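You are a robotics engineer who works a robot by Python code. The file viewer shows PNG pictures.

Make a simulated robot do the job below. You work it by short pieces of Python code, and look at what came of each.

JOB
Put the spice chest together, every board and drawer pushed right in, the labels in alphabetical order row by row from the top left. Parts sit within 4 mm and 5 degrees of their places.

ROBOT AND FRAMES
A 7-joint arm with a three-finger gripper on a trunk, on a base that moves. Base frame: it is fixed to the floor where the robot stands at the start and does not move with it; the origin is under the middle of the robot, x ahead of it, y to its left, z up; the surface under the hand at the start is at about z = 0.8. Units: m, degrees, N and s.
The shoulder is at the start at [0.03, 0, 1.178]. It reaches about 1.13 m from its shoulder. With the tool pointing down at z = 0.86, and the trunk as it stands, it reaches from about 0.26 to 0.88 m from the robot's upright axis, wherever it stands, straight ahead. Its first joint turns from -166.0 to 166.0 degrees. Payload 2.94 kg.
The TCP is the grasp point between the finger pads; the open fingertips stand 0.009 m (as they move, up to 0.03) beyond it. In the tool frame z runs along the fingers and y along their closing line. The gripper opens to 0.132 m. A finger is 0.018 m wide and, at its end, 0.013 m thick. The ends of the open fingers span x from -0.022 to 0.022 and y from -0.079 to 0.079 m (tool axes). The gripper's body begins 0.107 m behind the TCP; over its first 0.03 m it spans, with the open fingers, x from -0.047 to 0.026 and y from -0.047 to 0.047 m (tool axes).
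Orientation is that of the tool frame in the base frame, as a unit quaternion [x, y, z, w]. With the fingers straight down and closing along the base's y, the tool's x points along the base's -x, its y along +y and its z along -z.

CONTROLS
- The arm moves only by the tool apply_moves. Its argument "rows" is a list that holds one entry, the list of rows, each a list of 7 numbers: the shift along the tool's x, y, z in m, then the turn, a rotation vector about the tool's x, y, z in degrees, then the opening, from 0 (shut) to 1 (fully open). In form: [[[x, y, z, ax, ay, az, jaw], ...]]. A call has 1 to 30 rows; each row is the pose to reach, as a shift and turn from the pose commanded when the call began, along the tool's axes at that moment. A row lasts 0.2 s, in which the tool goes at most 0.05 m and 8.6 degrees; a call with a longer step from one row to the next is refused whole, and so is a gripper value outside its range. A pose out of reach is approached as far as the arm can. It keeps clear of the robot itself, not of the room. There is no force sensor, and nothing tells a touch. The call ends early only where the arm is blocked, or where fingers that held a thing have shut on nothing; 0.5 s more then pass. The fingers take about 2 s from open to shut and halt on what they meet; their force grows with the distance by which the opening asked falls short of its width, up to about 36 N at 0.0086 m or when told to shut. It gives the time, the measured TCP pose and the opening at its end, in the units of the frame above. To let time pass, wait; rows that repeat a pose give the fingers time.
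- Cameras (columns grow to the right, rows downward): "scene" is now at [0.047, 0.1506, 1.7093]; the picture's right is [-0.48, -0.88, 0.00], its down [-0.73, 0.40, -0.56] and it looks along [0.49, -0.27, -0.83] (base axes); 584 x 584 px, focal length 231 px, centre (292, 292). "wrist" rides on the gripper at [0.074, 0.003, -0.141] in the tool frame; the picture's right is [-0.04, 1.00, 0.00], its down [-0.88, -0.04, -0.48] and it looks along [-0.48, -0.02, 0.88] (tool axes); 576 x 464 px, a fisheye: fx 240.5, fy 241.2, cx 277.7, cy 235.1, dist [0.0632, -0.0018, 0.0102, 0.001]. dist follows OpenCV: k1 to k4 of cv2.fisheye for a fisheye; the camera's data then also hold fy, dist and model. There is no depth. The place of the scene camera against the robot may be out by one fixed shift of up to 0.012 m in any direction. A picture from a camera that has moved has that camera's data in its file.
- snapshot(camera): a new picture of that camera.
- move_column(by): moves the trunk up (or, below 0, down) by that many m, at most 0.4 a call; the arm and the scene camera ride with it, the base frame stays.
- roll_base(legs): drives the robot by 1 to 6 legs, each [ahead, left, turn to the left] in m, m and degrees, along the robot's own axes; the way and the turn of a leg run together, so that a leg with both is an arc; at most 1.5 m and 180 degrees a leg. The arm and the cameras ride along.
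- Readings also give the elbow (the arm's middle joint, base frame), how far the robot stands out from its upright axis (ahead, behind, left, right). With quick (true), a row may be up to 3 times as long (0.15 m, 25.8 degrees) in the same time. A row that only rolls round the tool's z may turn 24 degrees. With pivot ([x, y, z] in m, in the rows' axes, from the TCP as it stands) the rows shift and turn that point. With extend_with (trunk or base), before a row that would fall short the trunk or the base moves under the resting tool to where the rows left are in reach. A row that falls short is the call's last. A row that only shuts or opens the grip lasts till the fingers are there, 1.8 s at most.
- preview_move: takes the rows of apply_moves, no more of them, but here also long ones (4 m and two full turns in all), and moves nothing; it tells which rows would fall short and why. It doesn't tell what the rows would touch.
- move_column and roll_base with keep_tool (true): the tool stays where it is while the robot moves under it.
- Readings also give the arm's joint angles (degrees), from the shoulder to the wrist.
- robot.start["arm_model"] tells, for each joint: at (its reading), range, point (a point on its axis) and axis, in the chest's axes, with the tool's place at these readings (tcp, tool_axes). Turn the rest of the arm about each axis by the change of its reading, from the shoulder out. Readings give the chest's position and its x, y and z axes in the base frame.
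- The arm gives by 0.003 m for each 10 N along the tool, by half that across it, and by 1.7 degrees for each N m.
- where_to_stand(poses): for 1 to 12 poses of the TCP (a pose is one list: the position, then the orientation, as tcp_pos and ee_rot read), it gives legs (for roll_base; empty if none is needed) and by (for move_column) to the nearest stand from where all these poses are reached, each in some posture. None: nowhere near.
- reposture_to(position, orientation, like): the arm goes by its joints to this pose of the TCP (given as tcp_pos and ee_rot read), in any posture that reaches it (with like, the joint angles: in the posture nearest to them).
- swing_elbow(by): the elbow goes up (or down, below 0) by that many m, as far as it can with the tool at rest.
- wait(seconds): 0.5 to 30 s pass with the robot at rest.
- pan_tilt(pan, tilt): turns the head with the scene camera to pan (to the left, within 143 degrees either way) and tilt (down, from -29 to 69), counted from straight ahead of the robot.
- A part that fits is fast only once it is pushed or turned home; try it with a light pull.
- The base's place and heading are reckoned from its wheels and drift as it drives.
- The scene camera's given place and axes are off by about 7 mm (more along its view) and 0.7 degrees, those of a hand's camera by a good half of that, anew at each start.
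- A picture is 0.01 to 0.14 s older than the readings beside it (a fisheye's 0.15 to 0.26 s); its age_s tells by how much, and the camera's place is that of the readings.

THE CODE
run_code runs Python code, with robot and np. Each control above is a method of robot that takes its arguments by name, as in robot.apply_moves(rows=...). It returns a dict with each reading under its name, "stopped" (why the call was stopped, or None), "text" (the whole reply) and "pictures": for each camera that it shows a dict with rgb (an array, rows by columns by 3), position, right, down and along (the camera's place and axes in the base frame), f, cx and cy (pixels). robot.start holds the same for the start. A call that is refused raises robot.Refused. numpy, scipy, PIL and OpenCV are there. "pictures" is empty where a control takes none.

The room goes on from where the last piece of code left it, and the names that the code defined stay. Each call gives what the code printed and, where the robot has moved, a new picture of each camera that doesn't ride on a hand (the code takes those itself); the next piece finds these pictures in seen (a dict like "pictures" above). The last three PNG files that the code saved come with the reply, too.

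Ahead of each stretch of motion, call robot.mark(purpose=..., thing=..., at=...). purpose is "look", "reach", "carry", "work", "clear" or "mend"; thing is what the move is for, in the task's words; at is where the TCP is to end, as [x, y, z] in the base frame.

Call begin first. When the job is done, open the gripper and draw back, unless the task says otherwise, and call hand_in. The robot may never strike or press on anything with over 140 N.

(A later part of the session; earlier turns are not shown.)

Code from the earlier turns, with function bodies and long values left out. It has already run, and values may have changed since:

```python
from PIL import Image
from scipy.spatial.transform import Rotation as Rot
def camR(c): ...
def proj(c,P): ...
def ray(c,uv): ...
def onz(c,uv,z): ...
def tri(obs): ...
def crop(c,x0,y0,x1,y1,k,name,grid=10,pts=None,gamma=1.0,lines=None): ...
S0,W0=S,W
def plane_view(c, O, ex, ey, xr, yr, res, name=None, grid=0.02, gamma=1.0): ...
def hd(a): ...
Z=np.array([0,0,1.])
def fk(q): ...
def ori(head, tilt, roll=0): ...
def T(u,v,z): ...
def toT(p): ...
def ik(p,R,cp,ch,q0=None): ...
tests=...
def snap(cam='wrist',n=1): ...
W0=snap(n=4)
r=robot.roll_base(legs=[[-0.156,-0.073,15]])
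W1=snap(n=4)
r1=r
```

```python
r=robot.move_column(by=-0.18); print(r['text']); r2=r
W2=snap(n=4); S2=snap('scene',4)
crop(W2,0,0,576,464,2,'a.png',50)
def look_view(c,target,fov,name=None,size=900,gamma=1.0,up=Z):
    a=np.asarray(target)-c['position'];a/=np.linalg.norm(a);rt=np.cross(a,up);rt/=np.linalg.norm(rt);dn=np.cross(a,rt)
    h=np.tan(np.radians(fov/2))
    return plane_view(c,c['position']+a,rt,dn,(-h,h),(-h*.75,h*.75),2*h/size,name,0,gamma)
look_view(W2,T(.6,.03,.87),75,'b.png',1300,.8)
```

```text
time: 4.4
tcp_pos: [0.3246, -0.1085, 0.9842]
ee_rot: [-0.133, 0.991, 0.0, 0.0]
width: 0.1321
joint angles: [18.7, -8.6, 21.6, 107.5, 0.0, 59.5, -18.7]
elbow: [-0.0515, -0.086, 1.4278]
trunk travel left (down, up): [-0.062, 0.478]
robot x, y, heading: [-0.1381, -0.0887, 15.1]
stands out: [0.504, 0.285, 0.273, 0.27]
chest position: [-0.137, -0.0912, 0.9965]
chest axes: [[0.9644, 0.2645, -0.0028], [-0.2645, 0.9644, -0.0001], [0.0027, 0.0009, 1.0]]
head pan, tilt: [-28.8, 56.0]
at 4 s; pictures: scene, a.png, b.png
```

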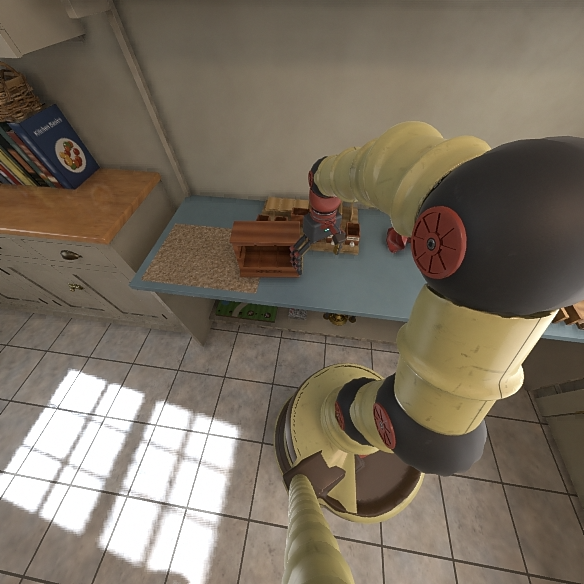

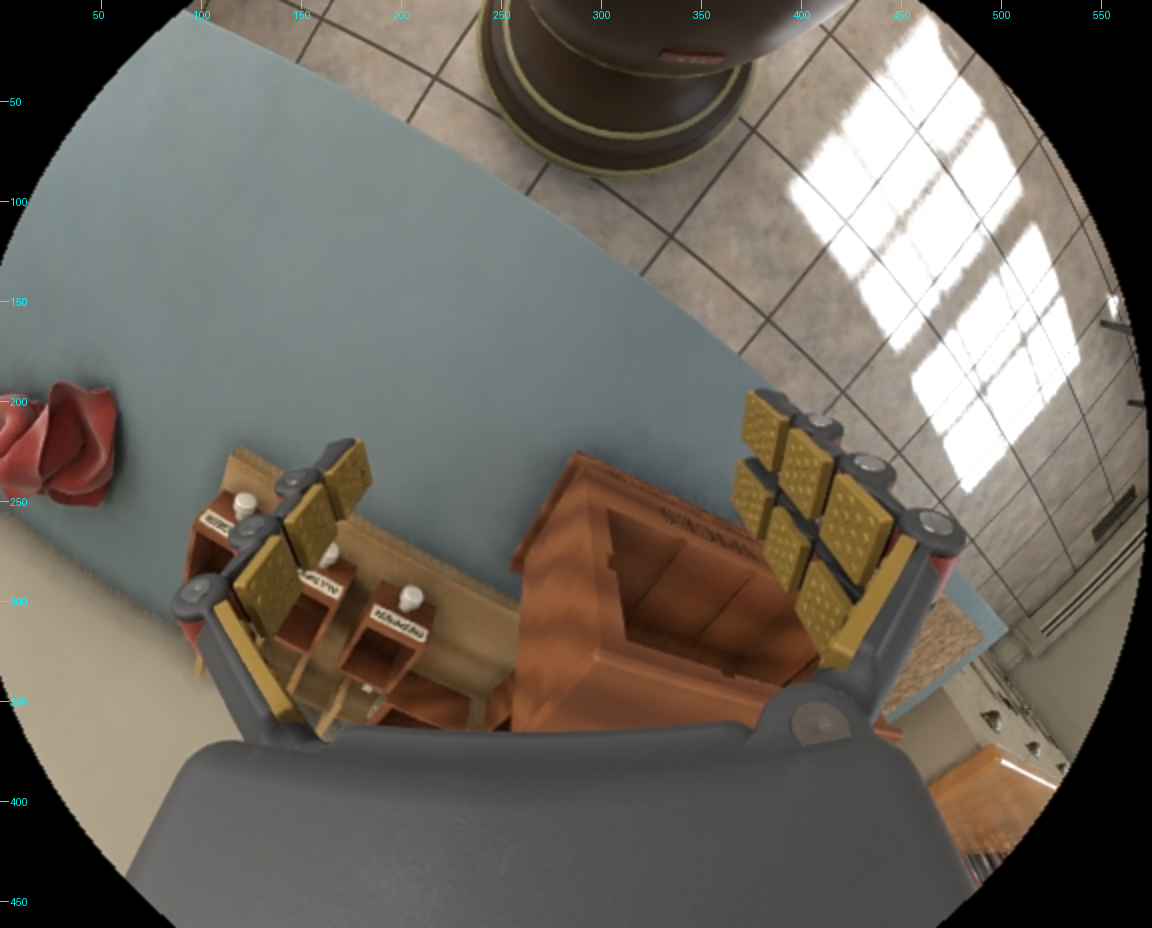

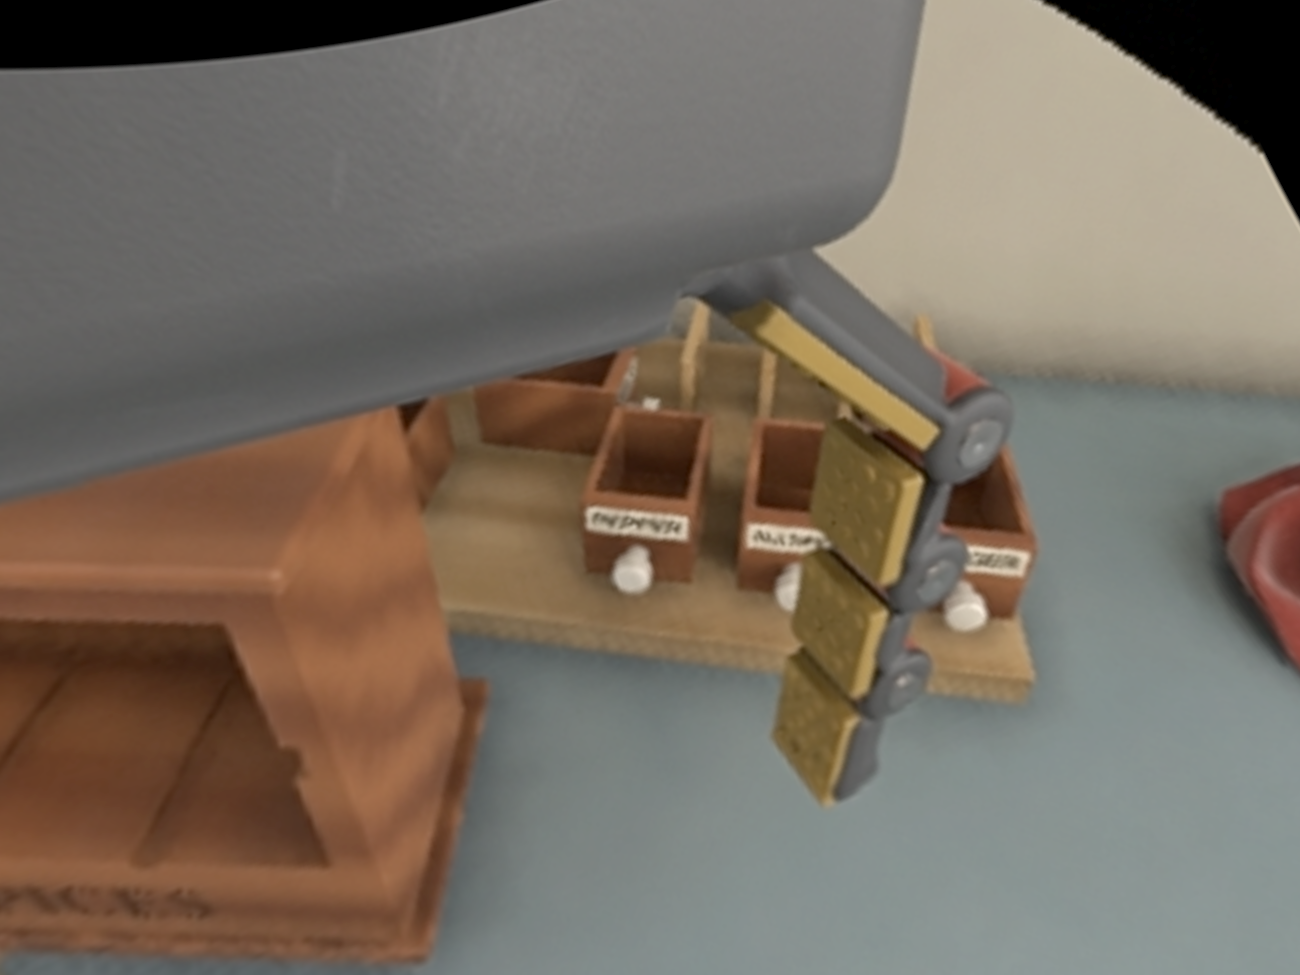

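```python
from scipy.interpolate import PchipInterpolator, CubicSpline
ST={}
def upd(r):
    ST['r']=r; ST['p']=np.array(r['tcp_pos']); ST['R']=Rot.from_quat(r['ee_rot']).as_matrix()
upd(r2); ST['cp']=ST['p'].copy(); ST['cR']=ST['R'].copy(); ST['jaw']=1.0
WM=0.132
def plan(wps,vmax=0.045,wmax=7.5,ease=True):
    # wps: list of (p,R or None,width or None); smooth path from the commanded pose
    P=[ST['cp']];Rs=[ST['cR']];J=[ST['jaw']]
    for p,R,wd in wps:
        P.append(np.asarray(p,float));Rs.append(Rs[-1] if R is None else R);J.append(J[-1] if wd is None else min(1,wd/WM))
    P=np.array(P);rv=np.array([Rot.from_matrix(Rs[0].T@R).as_rotvec() for R in Rs])
    seg=np.maximum(np.maximum(np.linalg.norm(np.diff(P,axis=0),axis=1)/vmax,np.degrees(np.linalg.norm(np.diff(rv,axis=0),axis=1))/wmax),1e-3)
    s=np.r_[0,np.cumsum(seg)]
    fp=PchipInterpolator(s,toT(P));fr=PchipInterpolator(s,rv)
    ss=np.linspace(0,s[-1],600)
    c=np.r_[0,np.cumsum(np.maximum(np.linalg.norm(np.diff(fp(ss),axis=0),axis=1)/vmax,np.degrees(np.linalg.norm(np.diff(fr(ss),axis=0),axis=1))/wmax)+1e-9)]
    n=1
    while True:
        w=np.ones(n)
        if ease and n>=3: w[0]=.5;w[-1]=.4
        if w.sum()>=c[-1]-1e-3: break
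        n+=1
    si=np.interp(np.cumsum(w)/w.sum()*c[-1],c,ss)
    return [(T(*fp(x)),Rs[0]@Rot.from_rotvec(fr(x)).as_matrix(),float(np.interp(x,s,J))) for x in si]
def rows_of(path):
    p0,R0=ST['cp'],ST['cR']
    return [[float(x) for x in np.r_[R0.T@(p-p0),np.degrees(Rot.from_matrix(R0.T@R).as_rotvec()),j]] for p,R,j in path]
def run(path,verbose=True):
    for i in range(0,len(path),30):
        ch=path[i:i+30]
        r=robot.apply_moves(rows=[rows_of(ch)]); upd(r)
        ST['cp'],ST['cR'],ST['jaw']=ch[-1][0].copy(),ch[-1][1].copy(),ch[-1][2]
        if r['stopped']:
            print('STOPPED',r['text']); ST['cp']=ST['p'].copy(); ST['cR']=ST['R'].copy(); return r
    if verbose: print('t',r['time'],'T',toT(ST['p']),'err mm',(toT(ST['p']-ST['cp'])*1000).round(1),'deg',np.degrees(toT(Rot.from_matrix(ST['R']@ST['cR'].T).as_rotvec())).round(2),'w',r['width'],'q',r['joint angles'],'elbow',toT(np.array(r['elbow'])).round(2),'trunk',r['chest position'][2])
    return r
def go(wps,**k): return run(plan(wps,**k))
PICS={'W0':W0,'W1':W1,'W2':W2}
def shot(name,n=4):
    c=snap(n=n); c['tcp']=ST['p'].copy(); c['R']=ST['R'].copy(); c['w']=ST['r']['width']; c['cp']=ST['cp'].copy(); c['cR']=ST['cR'].copy(); PICS[name]=c; return c
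for c,rr in((W0,robot.start),(W1,r1),(W2,r2)): c['tcp']=np.array(rr['tcp_pos']); c['R']=Rot.from_quat(rr['ee_rot']).as_matrix()
def full(c,name,gamma=.8):
    a=(255*(c['rgb']/255.)**gamma).astype(np.uint8)
    Image.fromarray(a[:380][::-1,::-1]).resize((1440,950),Image.BICUBIC).save(name)
path=plan([(T(.385,.03,1.055),ori(7,5),None),(T(.52,.11,1.06),ori(-10,17),None),(T(.62,.18,.99),ori(-21.8,25),None)])
print(len(path)); print(robot.preview_move(rows=[rows_of(path)])['text'])
robot.mark(purpose='reach',thing='shelf board',at=list(T(.75,.18,.84)))
r=run(path); W3=shot('W3'); full(W3,'a.png')
```

```text
10
every row is in reach
t 7.4 T [0.6208 0.1804 0.9892] err mm [ 0.8  0.4 -0.8] deg [-0.21  0.26  0.15] w 0.1321 q [9.9, 20.3, 18.2, 74.1, -15.7, 45.9, 35.9] elbow [ 0.15 -0.01  1.36] trunk 0.9987
at 7 s; pictures: scene, a.png
```

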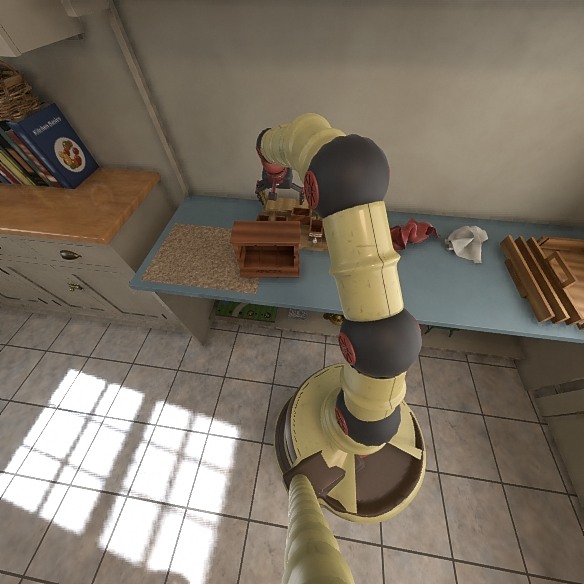

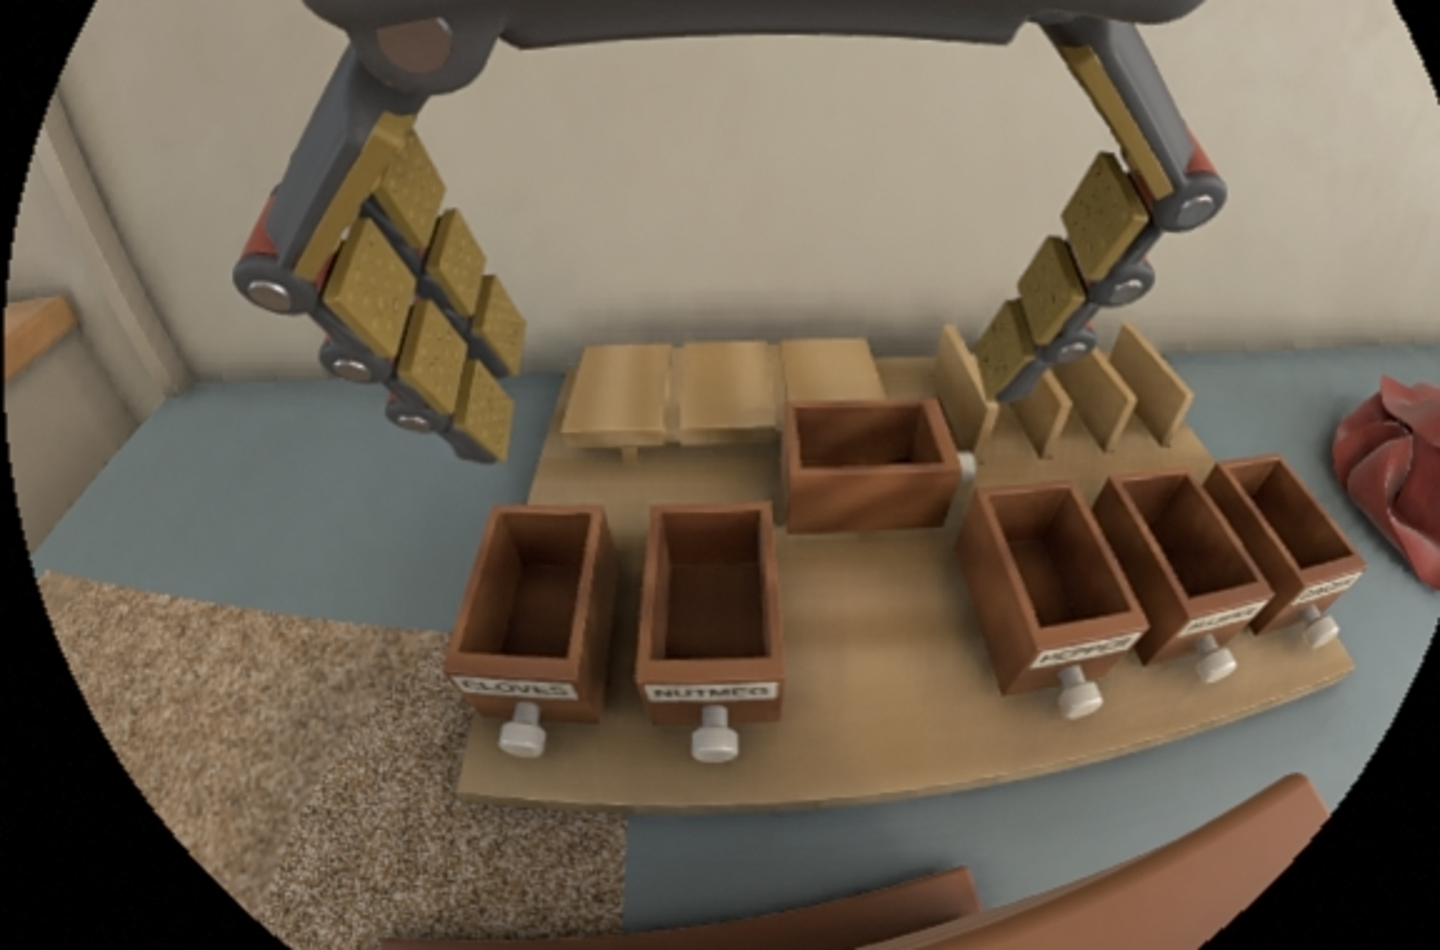

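```python
crop(W3,190,160,370,255,8,'a.png',10,gamma=.9)
crop(W3,240,50,410,190,8,'b.png',10,gamma=.8)
crop(W3,25,80,215,260,7,'c.png',10,gamma=.8)
print(toT(W3['position']))
```

```text
[0.4942 0.1829 1.0843]
at 7 s; pictures: a.png, b.png, c.png
```

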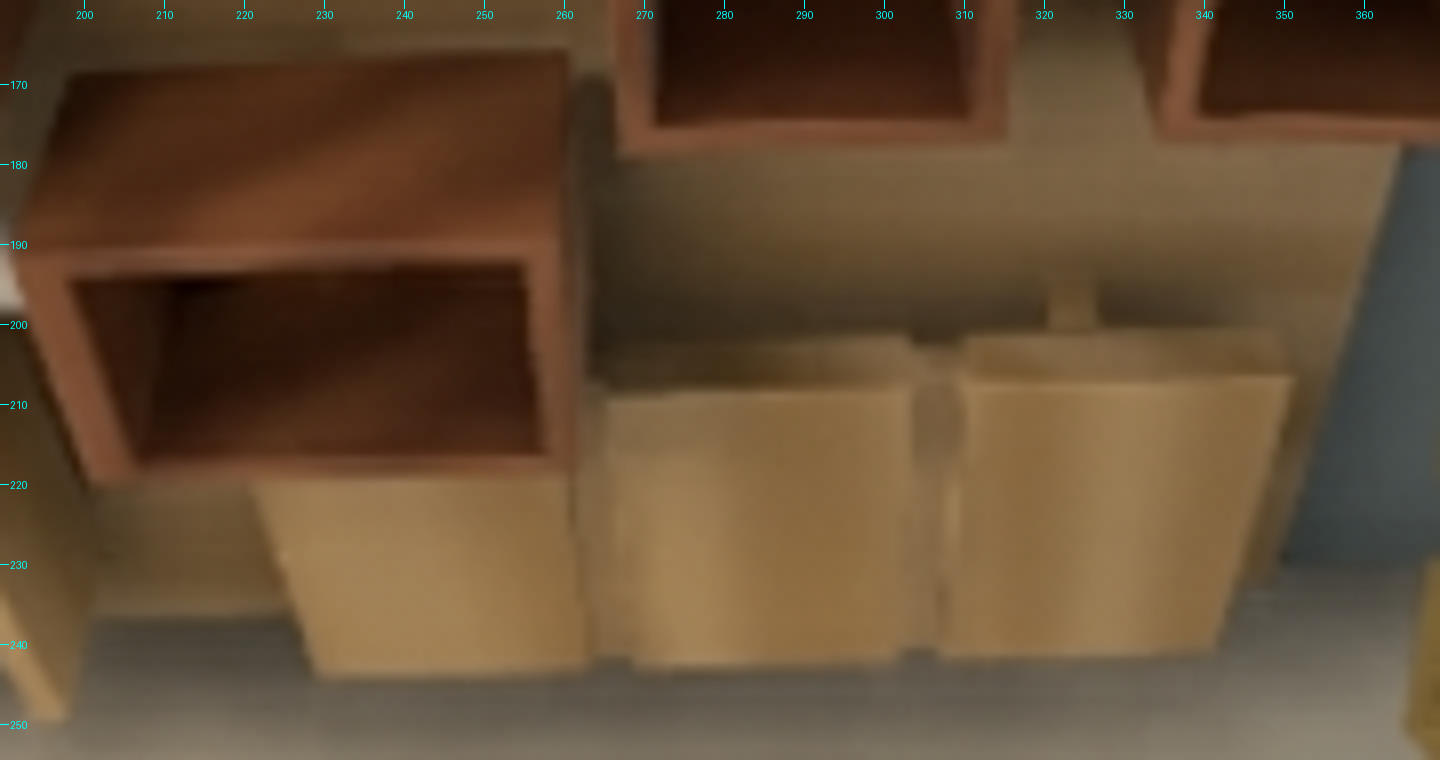

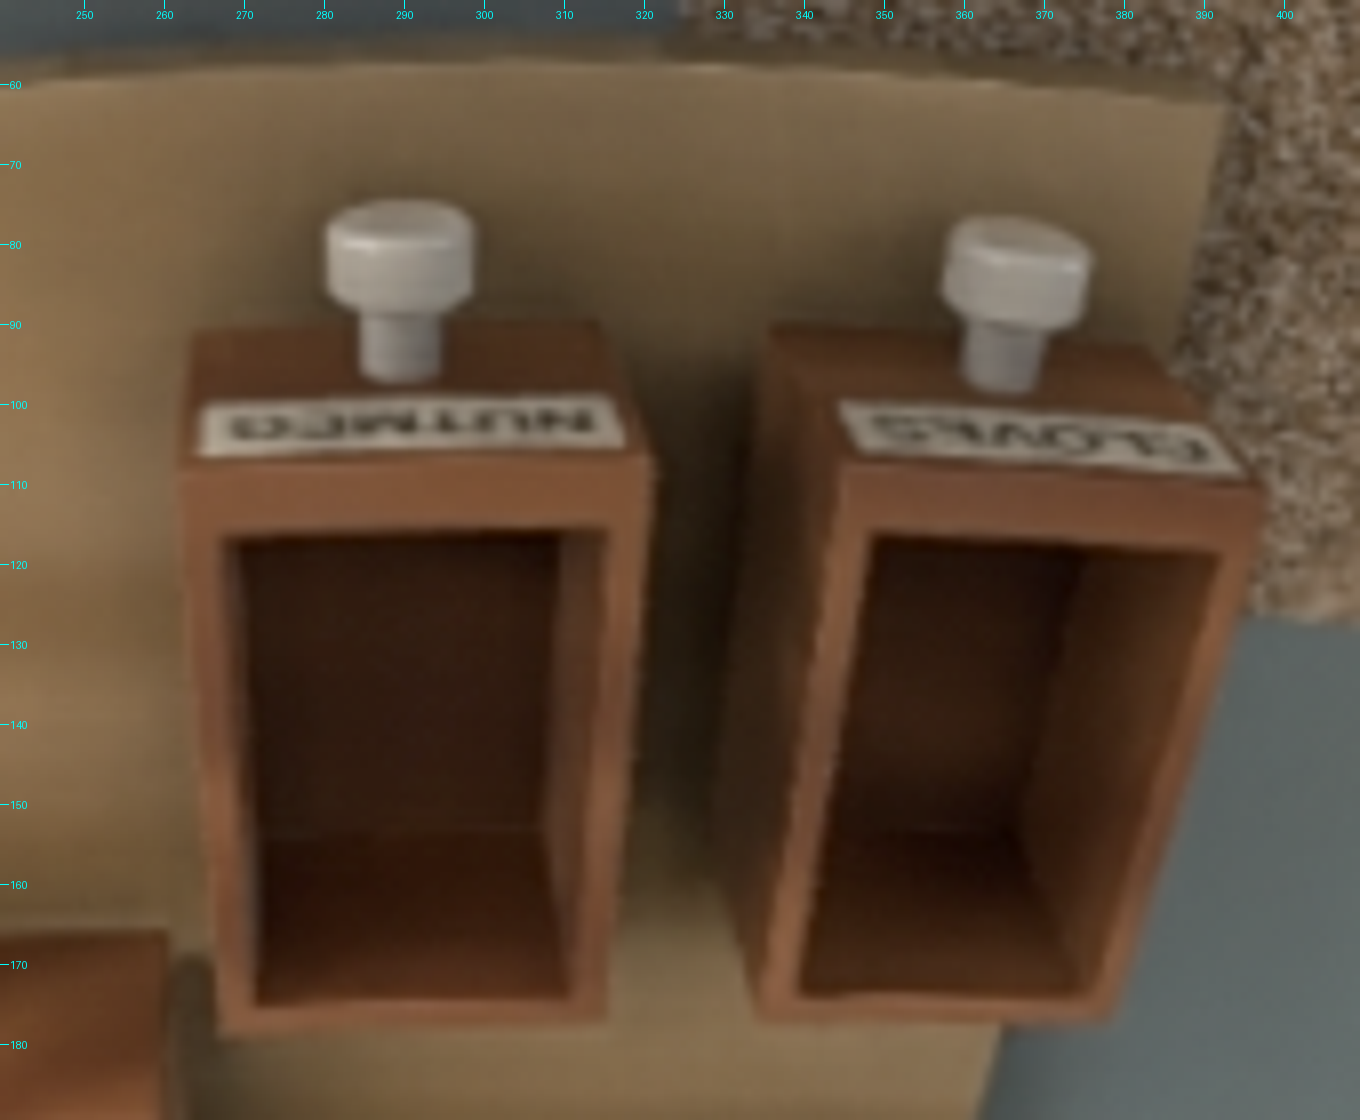

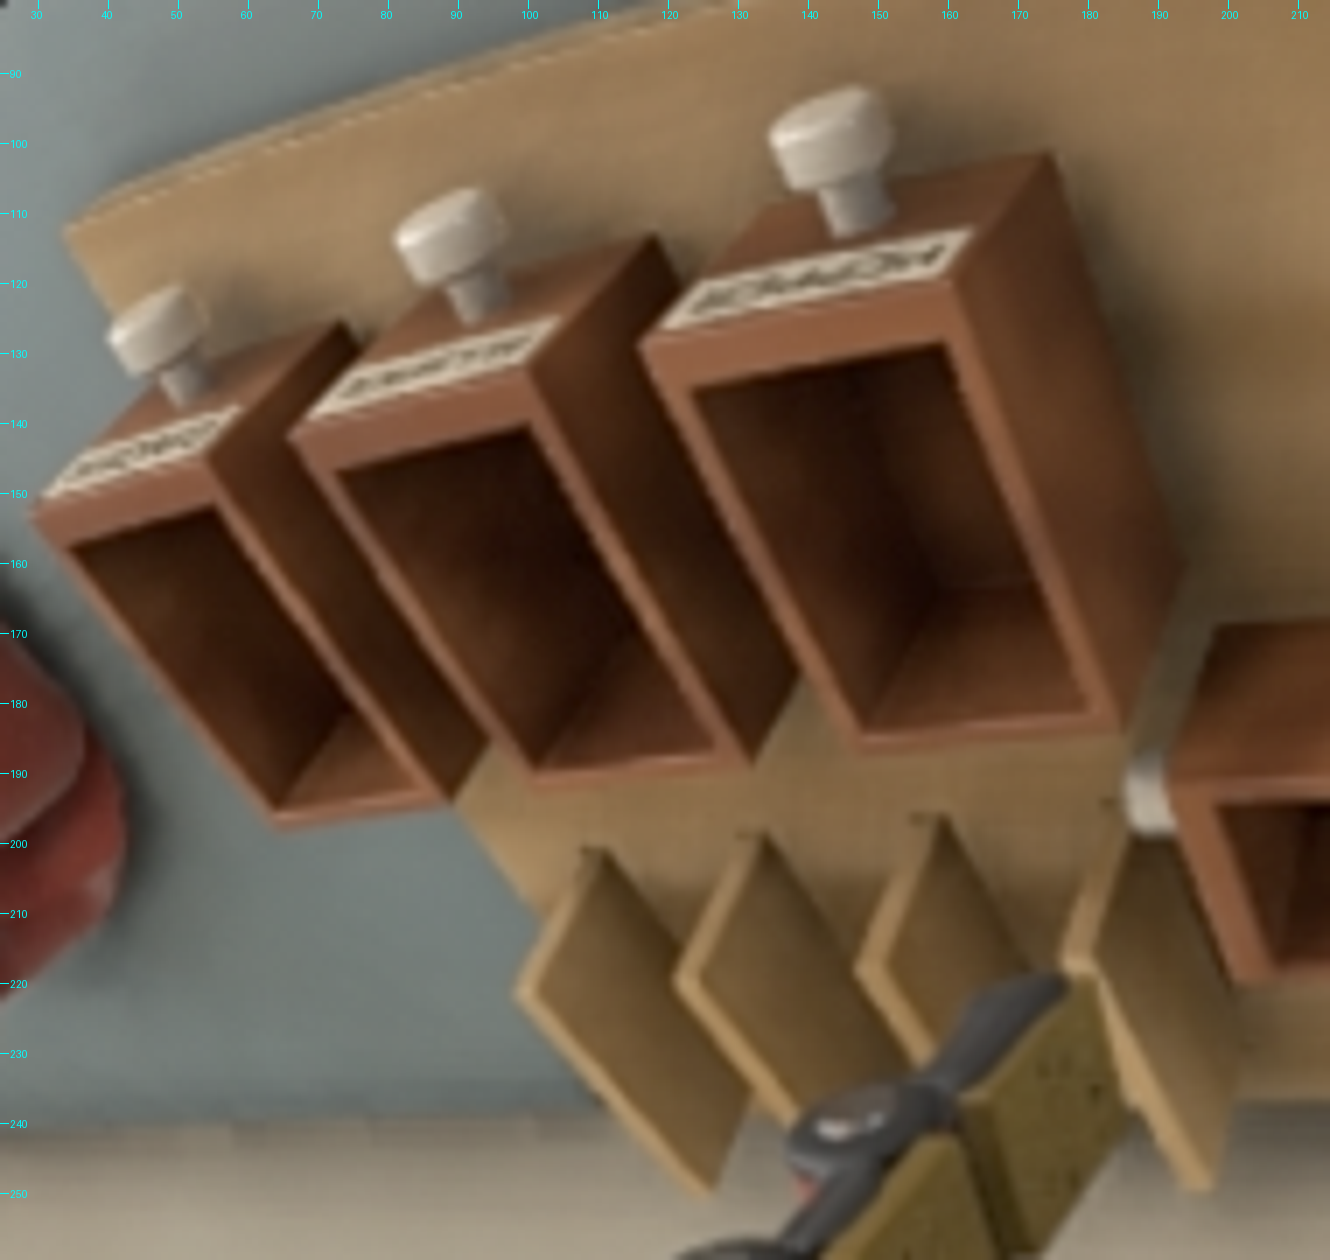

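```python
F={'shelfBL':{'W0':(315,316.5),'W1':(255.5,343),'W3':(341.3,240.7)},
'shelfBR':{'W0':(246.5,300.5),'W1':(198,317.5),'W3':(229,244.3)},
'shelfFL':{'W0':(329,295.5),'W3':(351,206.3)},
'trayFR':{'W0':(178,163.8),'W2':(114,229),'W3':(33.7,112.5)},
'pepBL':{'W0':(255.5,252.5),'W1':(213.5,284.5),'W2':(194.5,345.5),'W3':(184.3,184)},
'pepBR':{'W0':(232.5,245),'W1':(194.5,273.5),'W2':(168,333),'W3':(146,187)},
'nutBL':{'W0':(321.5,271.5),'W3':(315.3,177)},
'nutBR':{'W0':(299.7,265),'W3':(266.7,179)},
'cloBL':{'W0':(350.5,279.5),'W3':(378.3,177.3)},
'div4tb':{'W0':(226.5,296),'W1':(181,311),'W3':(195.5,249.7)},
'div1tb':{'W0':(169.5,279),'W3':(124.5,250.3)},
'rotBL':{'W0':(282,286),'W1':(230.5,315),'W3':(261,218.7)},
'rotBR':{'W0':(247.5,276.5),'W1':(203,301),'W3':(201,220)},
}
for k,o in F.items():
    p,e=tri([(PICS[n],np.array(uv)) for n,uv in o.items()]); print(k,toT(p),e)
for z in (0.80,0.806,0.812):
    print(z,toT(onz(W3,[(360,230),(60,240.5)],z)))
for z in (0.82,0.825):
    print(z,toT(onz(W3,[(215,236.3),(349,232),(392.5,62.3),(263.5,91),(314,89.7),(323.5,194.5),(260.5,165.5),(198,168.7)],z)))
crop(W2,80,200,440,380,4,'a.png',20,gamma=.7)
```

```text
shelfBL [0.8512 0.2869 0.8307] [array([0.5, 1. ]), array([0.5, 0.5]), array([-2.1, -1.9])]
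shelfBR [0.8463 0.0836 0.8365] [array([0.6, 0.6]), array([-0.3,  0.1]), array([-0.7, -1. ])]
shelfFL [0.765  0.29   0.8282] [array([0.6, 0.7]), array([-1.3, -1. ])]
trayFR [ 0.5539 -0.154   0.8178] [array([1. , 2.4]), array([ 0.4, -2.5]), array([-2.1,  0.3])]
pepBL [0.6779 0.0617 0.8613] [array([1. , 1.4]), array([ 0. , -0.4]), array([-0.9, -0.3]), array([-0.9, -1.4])]
pepBR [0.6753 0.0082 0.8627] [array([0.7, 1.2]), array([-0.3, -0.2]), array([-0.3, -0.1]), array([-0.7, -1.6])]
nutBL [0.6834 0.2238 0.8526] [array([0.4, 1.2]), array([-1.3, -2.1])]
nutBR [0.6785 0.1647 0.8595] [array([0.2, 1.3]), array([-1.1, -2.3])]
cloBL [0.6775 0.3006 0.8607] [array([1. , 1.2]), array([-2.3, -1.9])]
div4tb [0.829  0.0286 0.8579] [array([0.7, 0.6]), array([-0.5,  0.2]), array([-0.8, -1.2])]
div1tb [ 0.833  -0.1251  0.8551] [array([0.1, 0.5]), array([-0.4, -0.6])]
rotBL [0.7554 0.15   0.8544] [array([0.2, 1.6]), array([0.3, 0.1]), array([-1.6, -2.4])]
rotBR [0.7494 0.063  0.8592] [array([0.9, 1.1]), array([-0.5, -0.2]), array([-0.9, -1.5])]
0.8 [[ 0.8667  0.3378  0.8   ]
 [ 0.869  -0.3895  0.8   ]]
0.806 [[ 0.8589  0.3345  0.806 ]
 [ 0.8611 -0.3774  0.806 ]]
0.812 [[ 0.851   0.3313  0.812 ]
 [ 0.8532 -0.3653  0.812 ]]
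0.82 [[0.8459 0.0561 0.82  ]
 [0.8456 0.3066 0.82  ]
 [0.5519 0.305  0.82  ]
 [0.5885 0.1675 0.82  ]
 [0.5884 0.2222 0.82  ]
 [0.7487 0.2471 0.82  ]
 [0.6909 0.1561 0.82  ]
 [0.6891 0.0687 0.82  ]]
0.825 [[0.8393 0.0585 0.825 ]
 [0.839  0.3042 0.825 ]
 [0.5508 0.3026 0.825 ]
 [0.5867 0.1678 0.825 ]
 [0.5866 0.2214 0.825 ]
 [0.7439 0.2459 0.825 ]
 [0.6872 0.1566 0.825 ]
 [0.6855 0.0709 0.825 ]]
at 7 s; pictures: a.png
```

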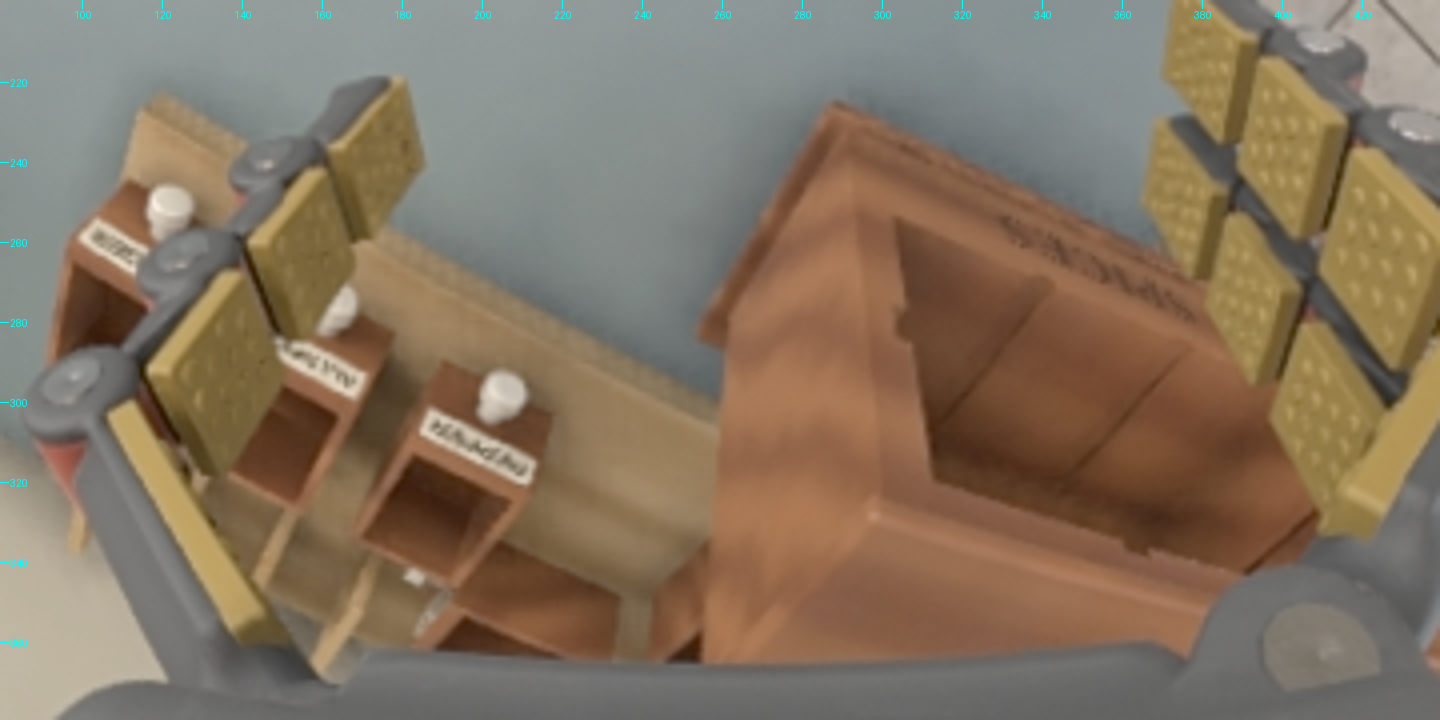

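```python
# nominal camera in tool frame
Rs_=[c['R'].T@camR(c) for c in PICS.values()]; ts_=[c['R'].T@(c['position']-c['tcp']) for c in PICS.values()]
Rtc=Rot.from_matrix(Rs_).mean().as_matrix(); ttc=np.mean(ts_,0); print(Rtc,ttc,np.std(ts_,0))
def toolcam(c):
    d=dict(c); d['position']=ttc; d['right'],d['down'],d['along']=Rtc.T; return d
def onplane(c,uv,p0,n):
    d=ray(c,uv); return c['position']+d*(((np.asarray(p0)-c['position'])@n)/(d@n))[...,None]
crop(W3,75,205,205,380,6,'a.png',10); crop(W3,355,185,495,380,6,'b.png',10)
crop(S0,280,200,360,290,10,'c.png',10)
```

```text
[[-0.0428 -0.8788 -0.4753]
 [ 0.9991 -0.0375 -0.0206]
 [ 0.0003 -0.4758  0.8796]] [ 0.0743  0.0031 -0.1393] [0.0009 0.0005 0.0003]
at 7 s; pictures: a.png, b.png, c.png
```

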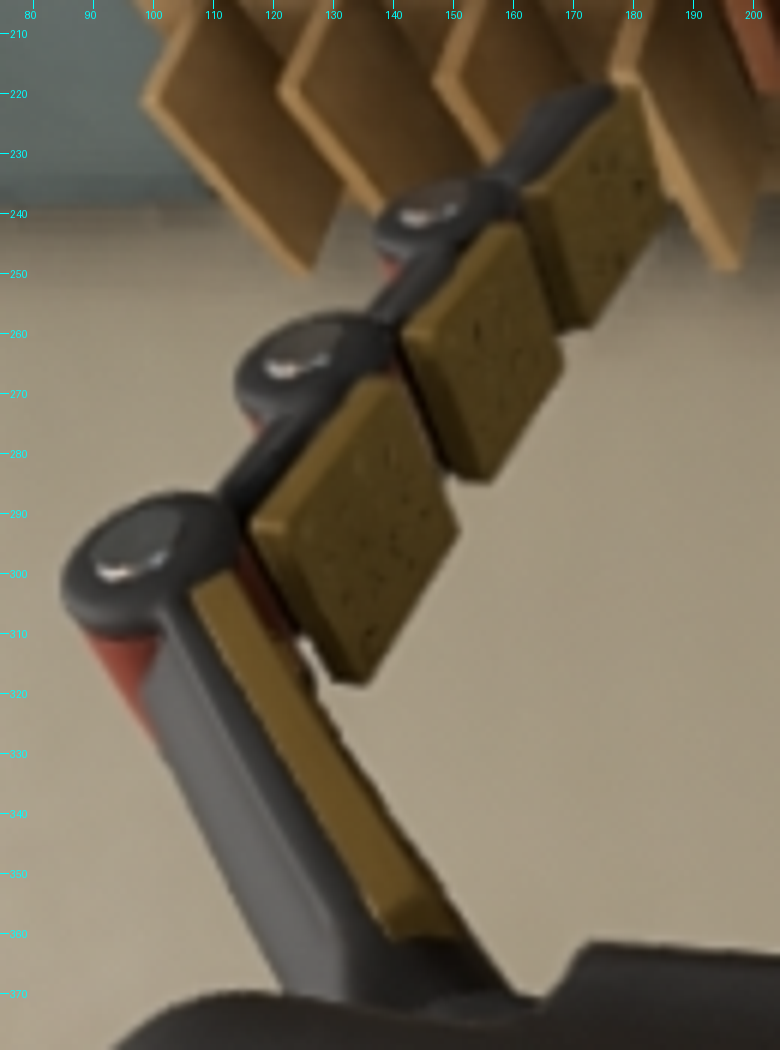

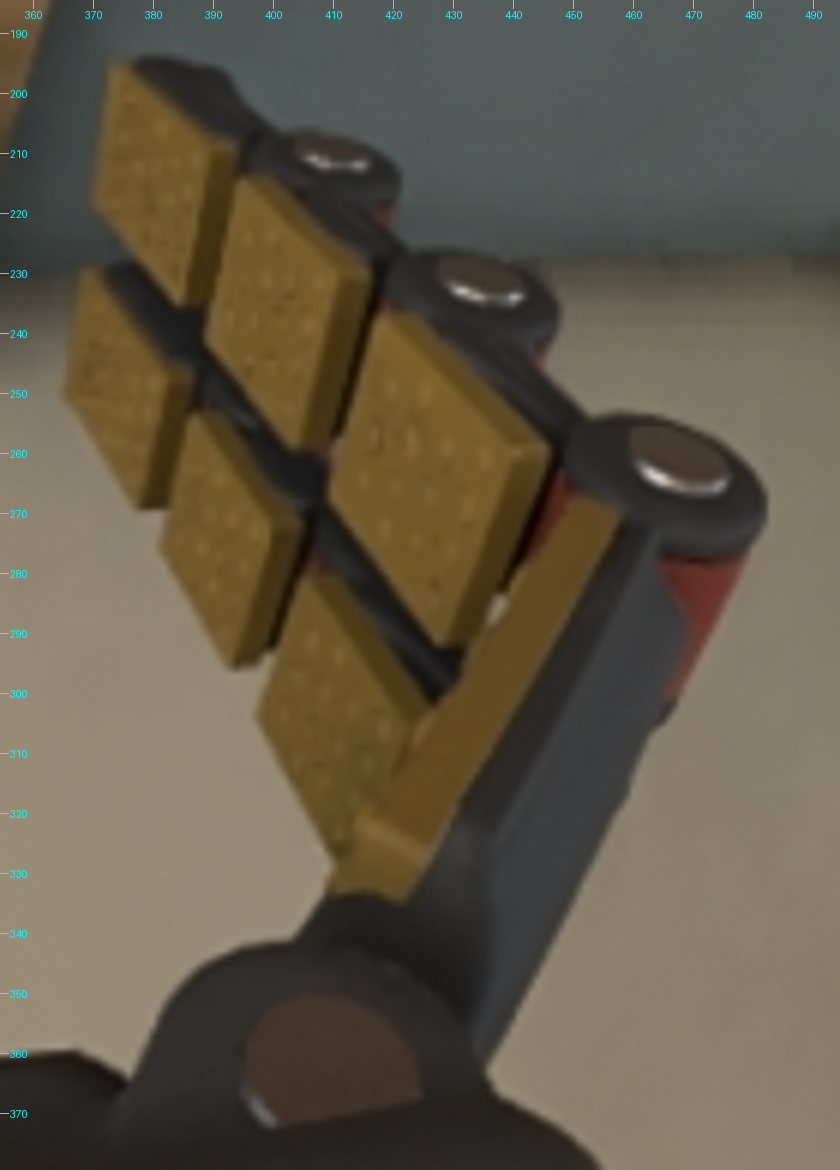

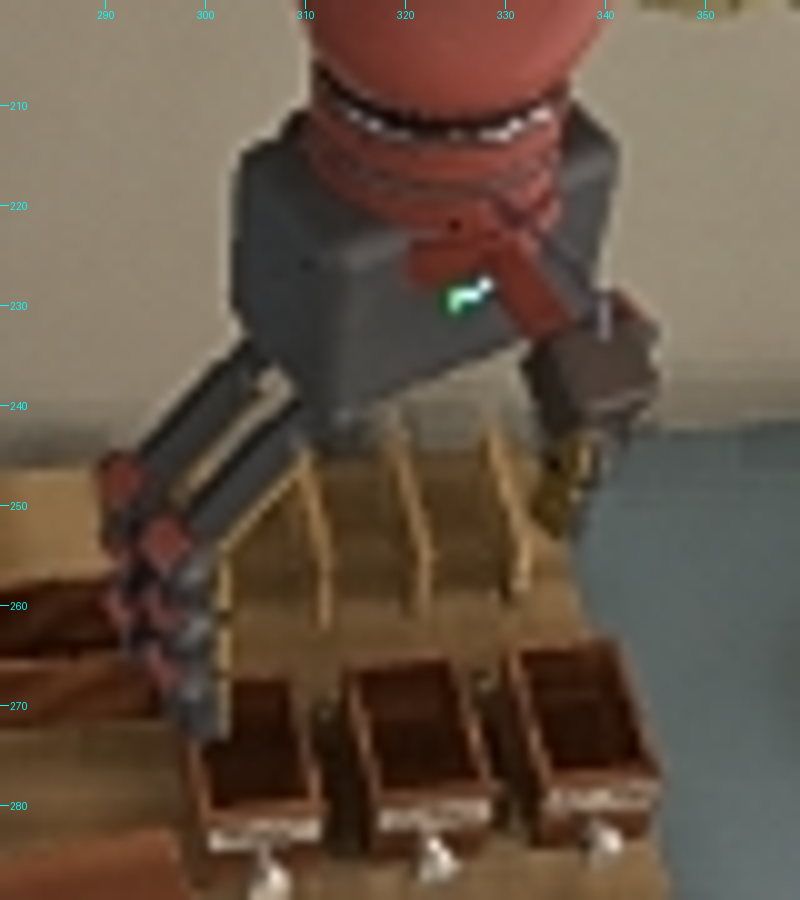

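```python
tc=toolcam(W3); X=np.array([1.,0,0]);Y=np.array([0,1.,0])
print('thumb near edge',onplane(tc,[(181,218.7),(165,236.5),(161,242),(145,260),(140,267.5),(122,293),(97,297),(84.5,301),(113.5,268),(137,242),(165,222)],[.009,0,0],X))
print('thumb pads on y',onplane(tc,[(181,218.7),(185.7,239),(172.5,259),(165,236.5),(168.5,265.5),(156,285),(151,293),(135,319),(122,293)],[0,-.066,0],Y))
print('two near edge',onplane(tc,[(373,194.5),(389,209.5),(394,214),(411,230),(417.5,236.5),(440,260.5),(468,261),(482.5,269),(447.7,237),(421.3,215),(393,197),(410,361)],[.022,0,0],X))
print('two pads on y',onplane(tc,[(373,194.5),(369.5,218.5),(384.5,235.5),(368.5,229),(365,250),(377.5,269),(381,275),(393,296),(397,303.5),(409,266.5),(428,292.5),(440,260.5)],[0,.066,0],Y))
print([ (c['R'].T@(c['position']-c['tcp'])) for c in PICS.values()])
```

```text
thumb near edge [[ 0.009  -0.0695  0.0119]
 [ 0.009  -0.0707 -0.0146]
 [ 0.009  -0.0704 -0.0216]
 [ 0.009  -0.0717 -0.041 ]
 [ 0.009  -0.0712 -0.0479]
 [ 0.009  -0.0707 -0.068 ]
 [ 0.009  -0.0835 -0.0718]
 [ 0.009  -0.0892 -0.0752]
 [ 0.009  -0.0885 -0.0486]
 [ 0.009  -0.0885 -0.0205]
 [ 0.009  -0.0807  0.0077]]
thumb pads on y [[ 0.0122 -0.066   0.0045]
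 [-0.0036 -0.066   0.0043]
 [-0.0033 -0.066  -0.0216]
 [ 0.0132 -0.066  -0.0226]
 [-0.0034 -0.066  -0.0285]
 [-0.0031 -0.066  -0.0472]
 [-0.003  -0.066  -0.0539]
 [-0.0025 -0.066  -0.0728]
 [ 0.0132 -0.066  -0.0726]]
two near edge [[ 0.022   0.0655  0.0102]
 [ 0.022   0.0658 -0.0162]
 [ 0.022   0.0661 -0.0228]
 [ 0.022   0.0667 -0.0423]
 [ 0.022   0.0667 -0.049 ]
 [ 0.022   0.0667 -0.0692]
 [ 0.022   0.0804 -0.0714]
 [ 0.022   0.0836 -0.0777]
 [ 0.022   0.0835 -0.0509]
 [ 0.022   0.083  -0.0248]
 [ 0.022   0.0782  0.0051]
 [ 0.022   0.0334 -0.11  ]]
two pads on y [[ 0.0216  0.066   0.0114]
 [ 0.0031  0.066   0.0123]
 [ 0.0045  0.066  -0.0158]
 [-0.0049  0.066   0.0114]
 [-0.0232  0.066   0.012 ]
 [-0.0213  0.066  -0.0154]
 [-0.0211  0.066  -0.0222]
 [-0.0206  0.066  -0.043 ]
 [-0.0207  0.066  -0.0493]
 [ 0.0053  0.066  -0.0497]
 [ 0.0055  0.066  -0.0698]
 [ 0.0226  0.066  -0.07  ]]
[array([ 0.0745,  0.0039, -0.1396]), array([ 0.0747,  0.0029, -0.1392]), array([ 0.0729,  0.0029, -0.1388]), array([ 0.0752,  0.0025, -0.1394])]
at 7 s; pictures: none, as the robot has not moved
```

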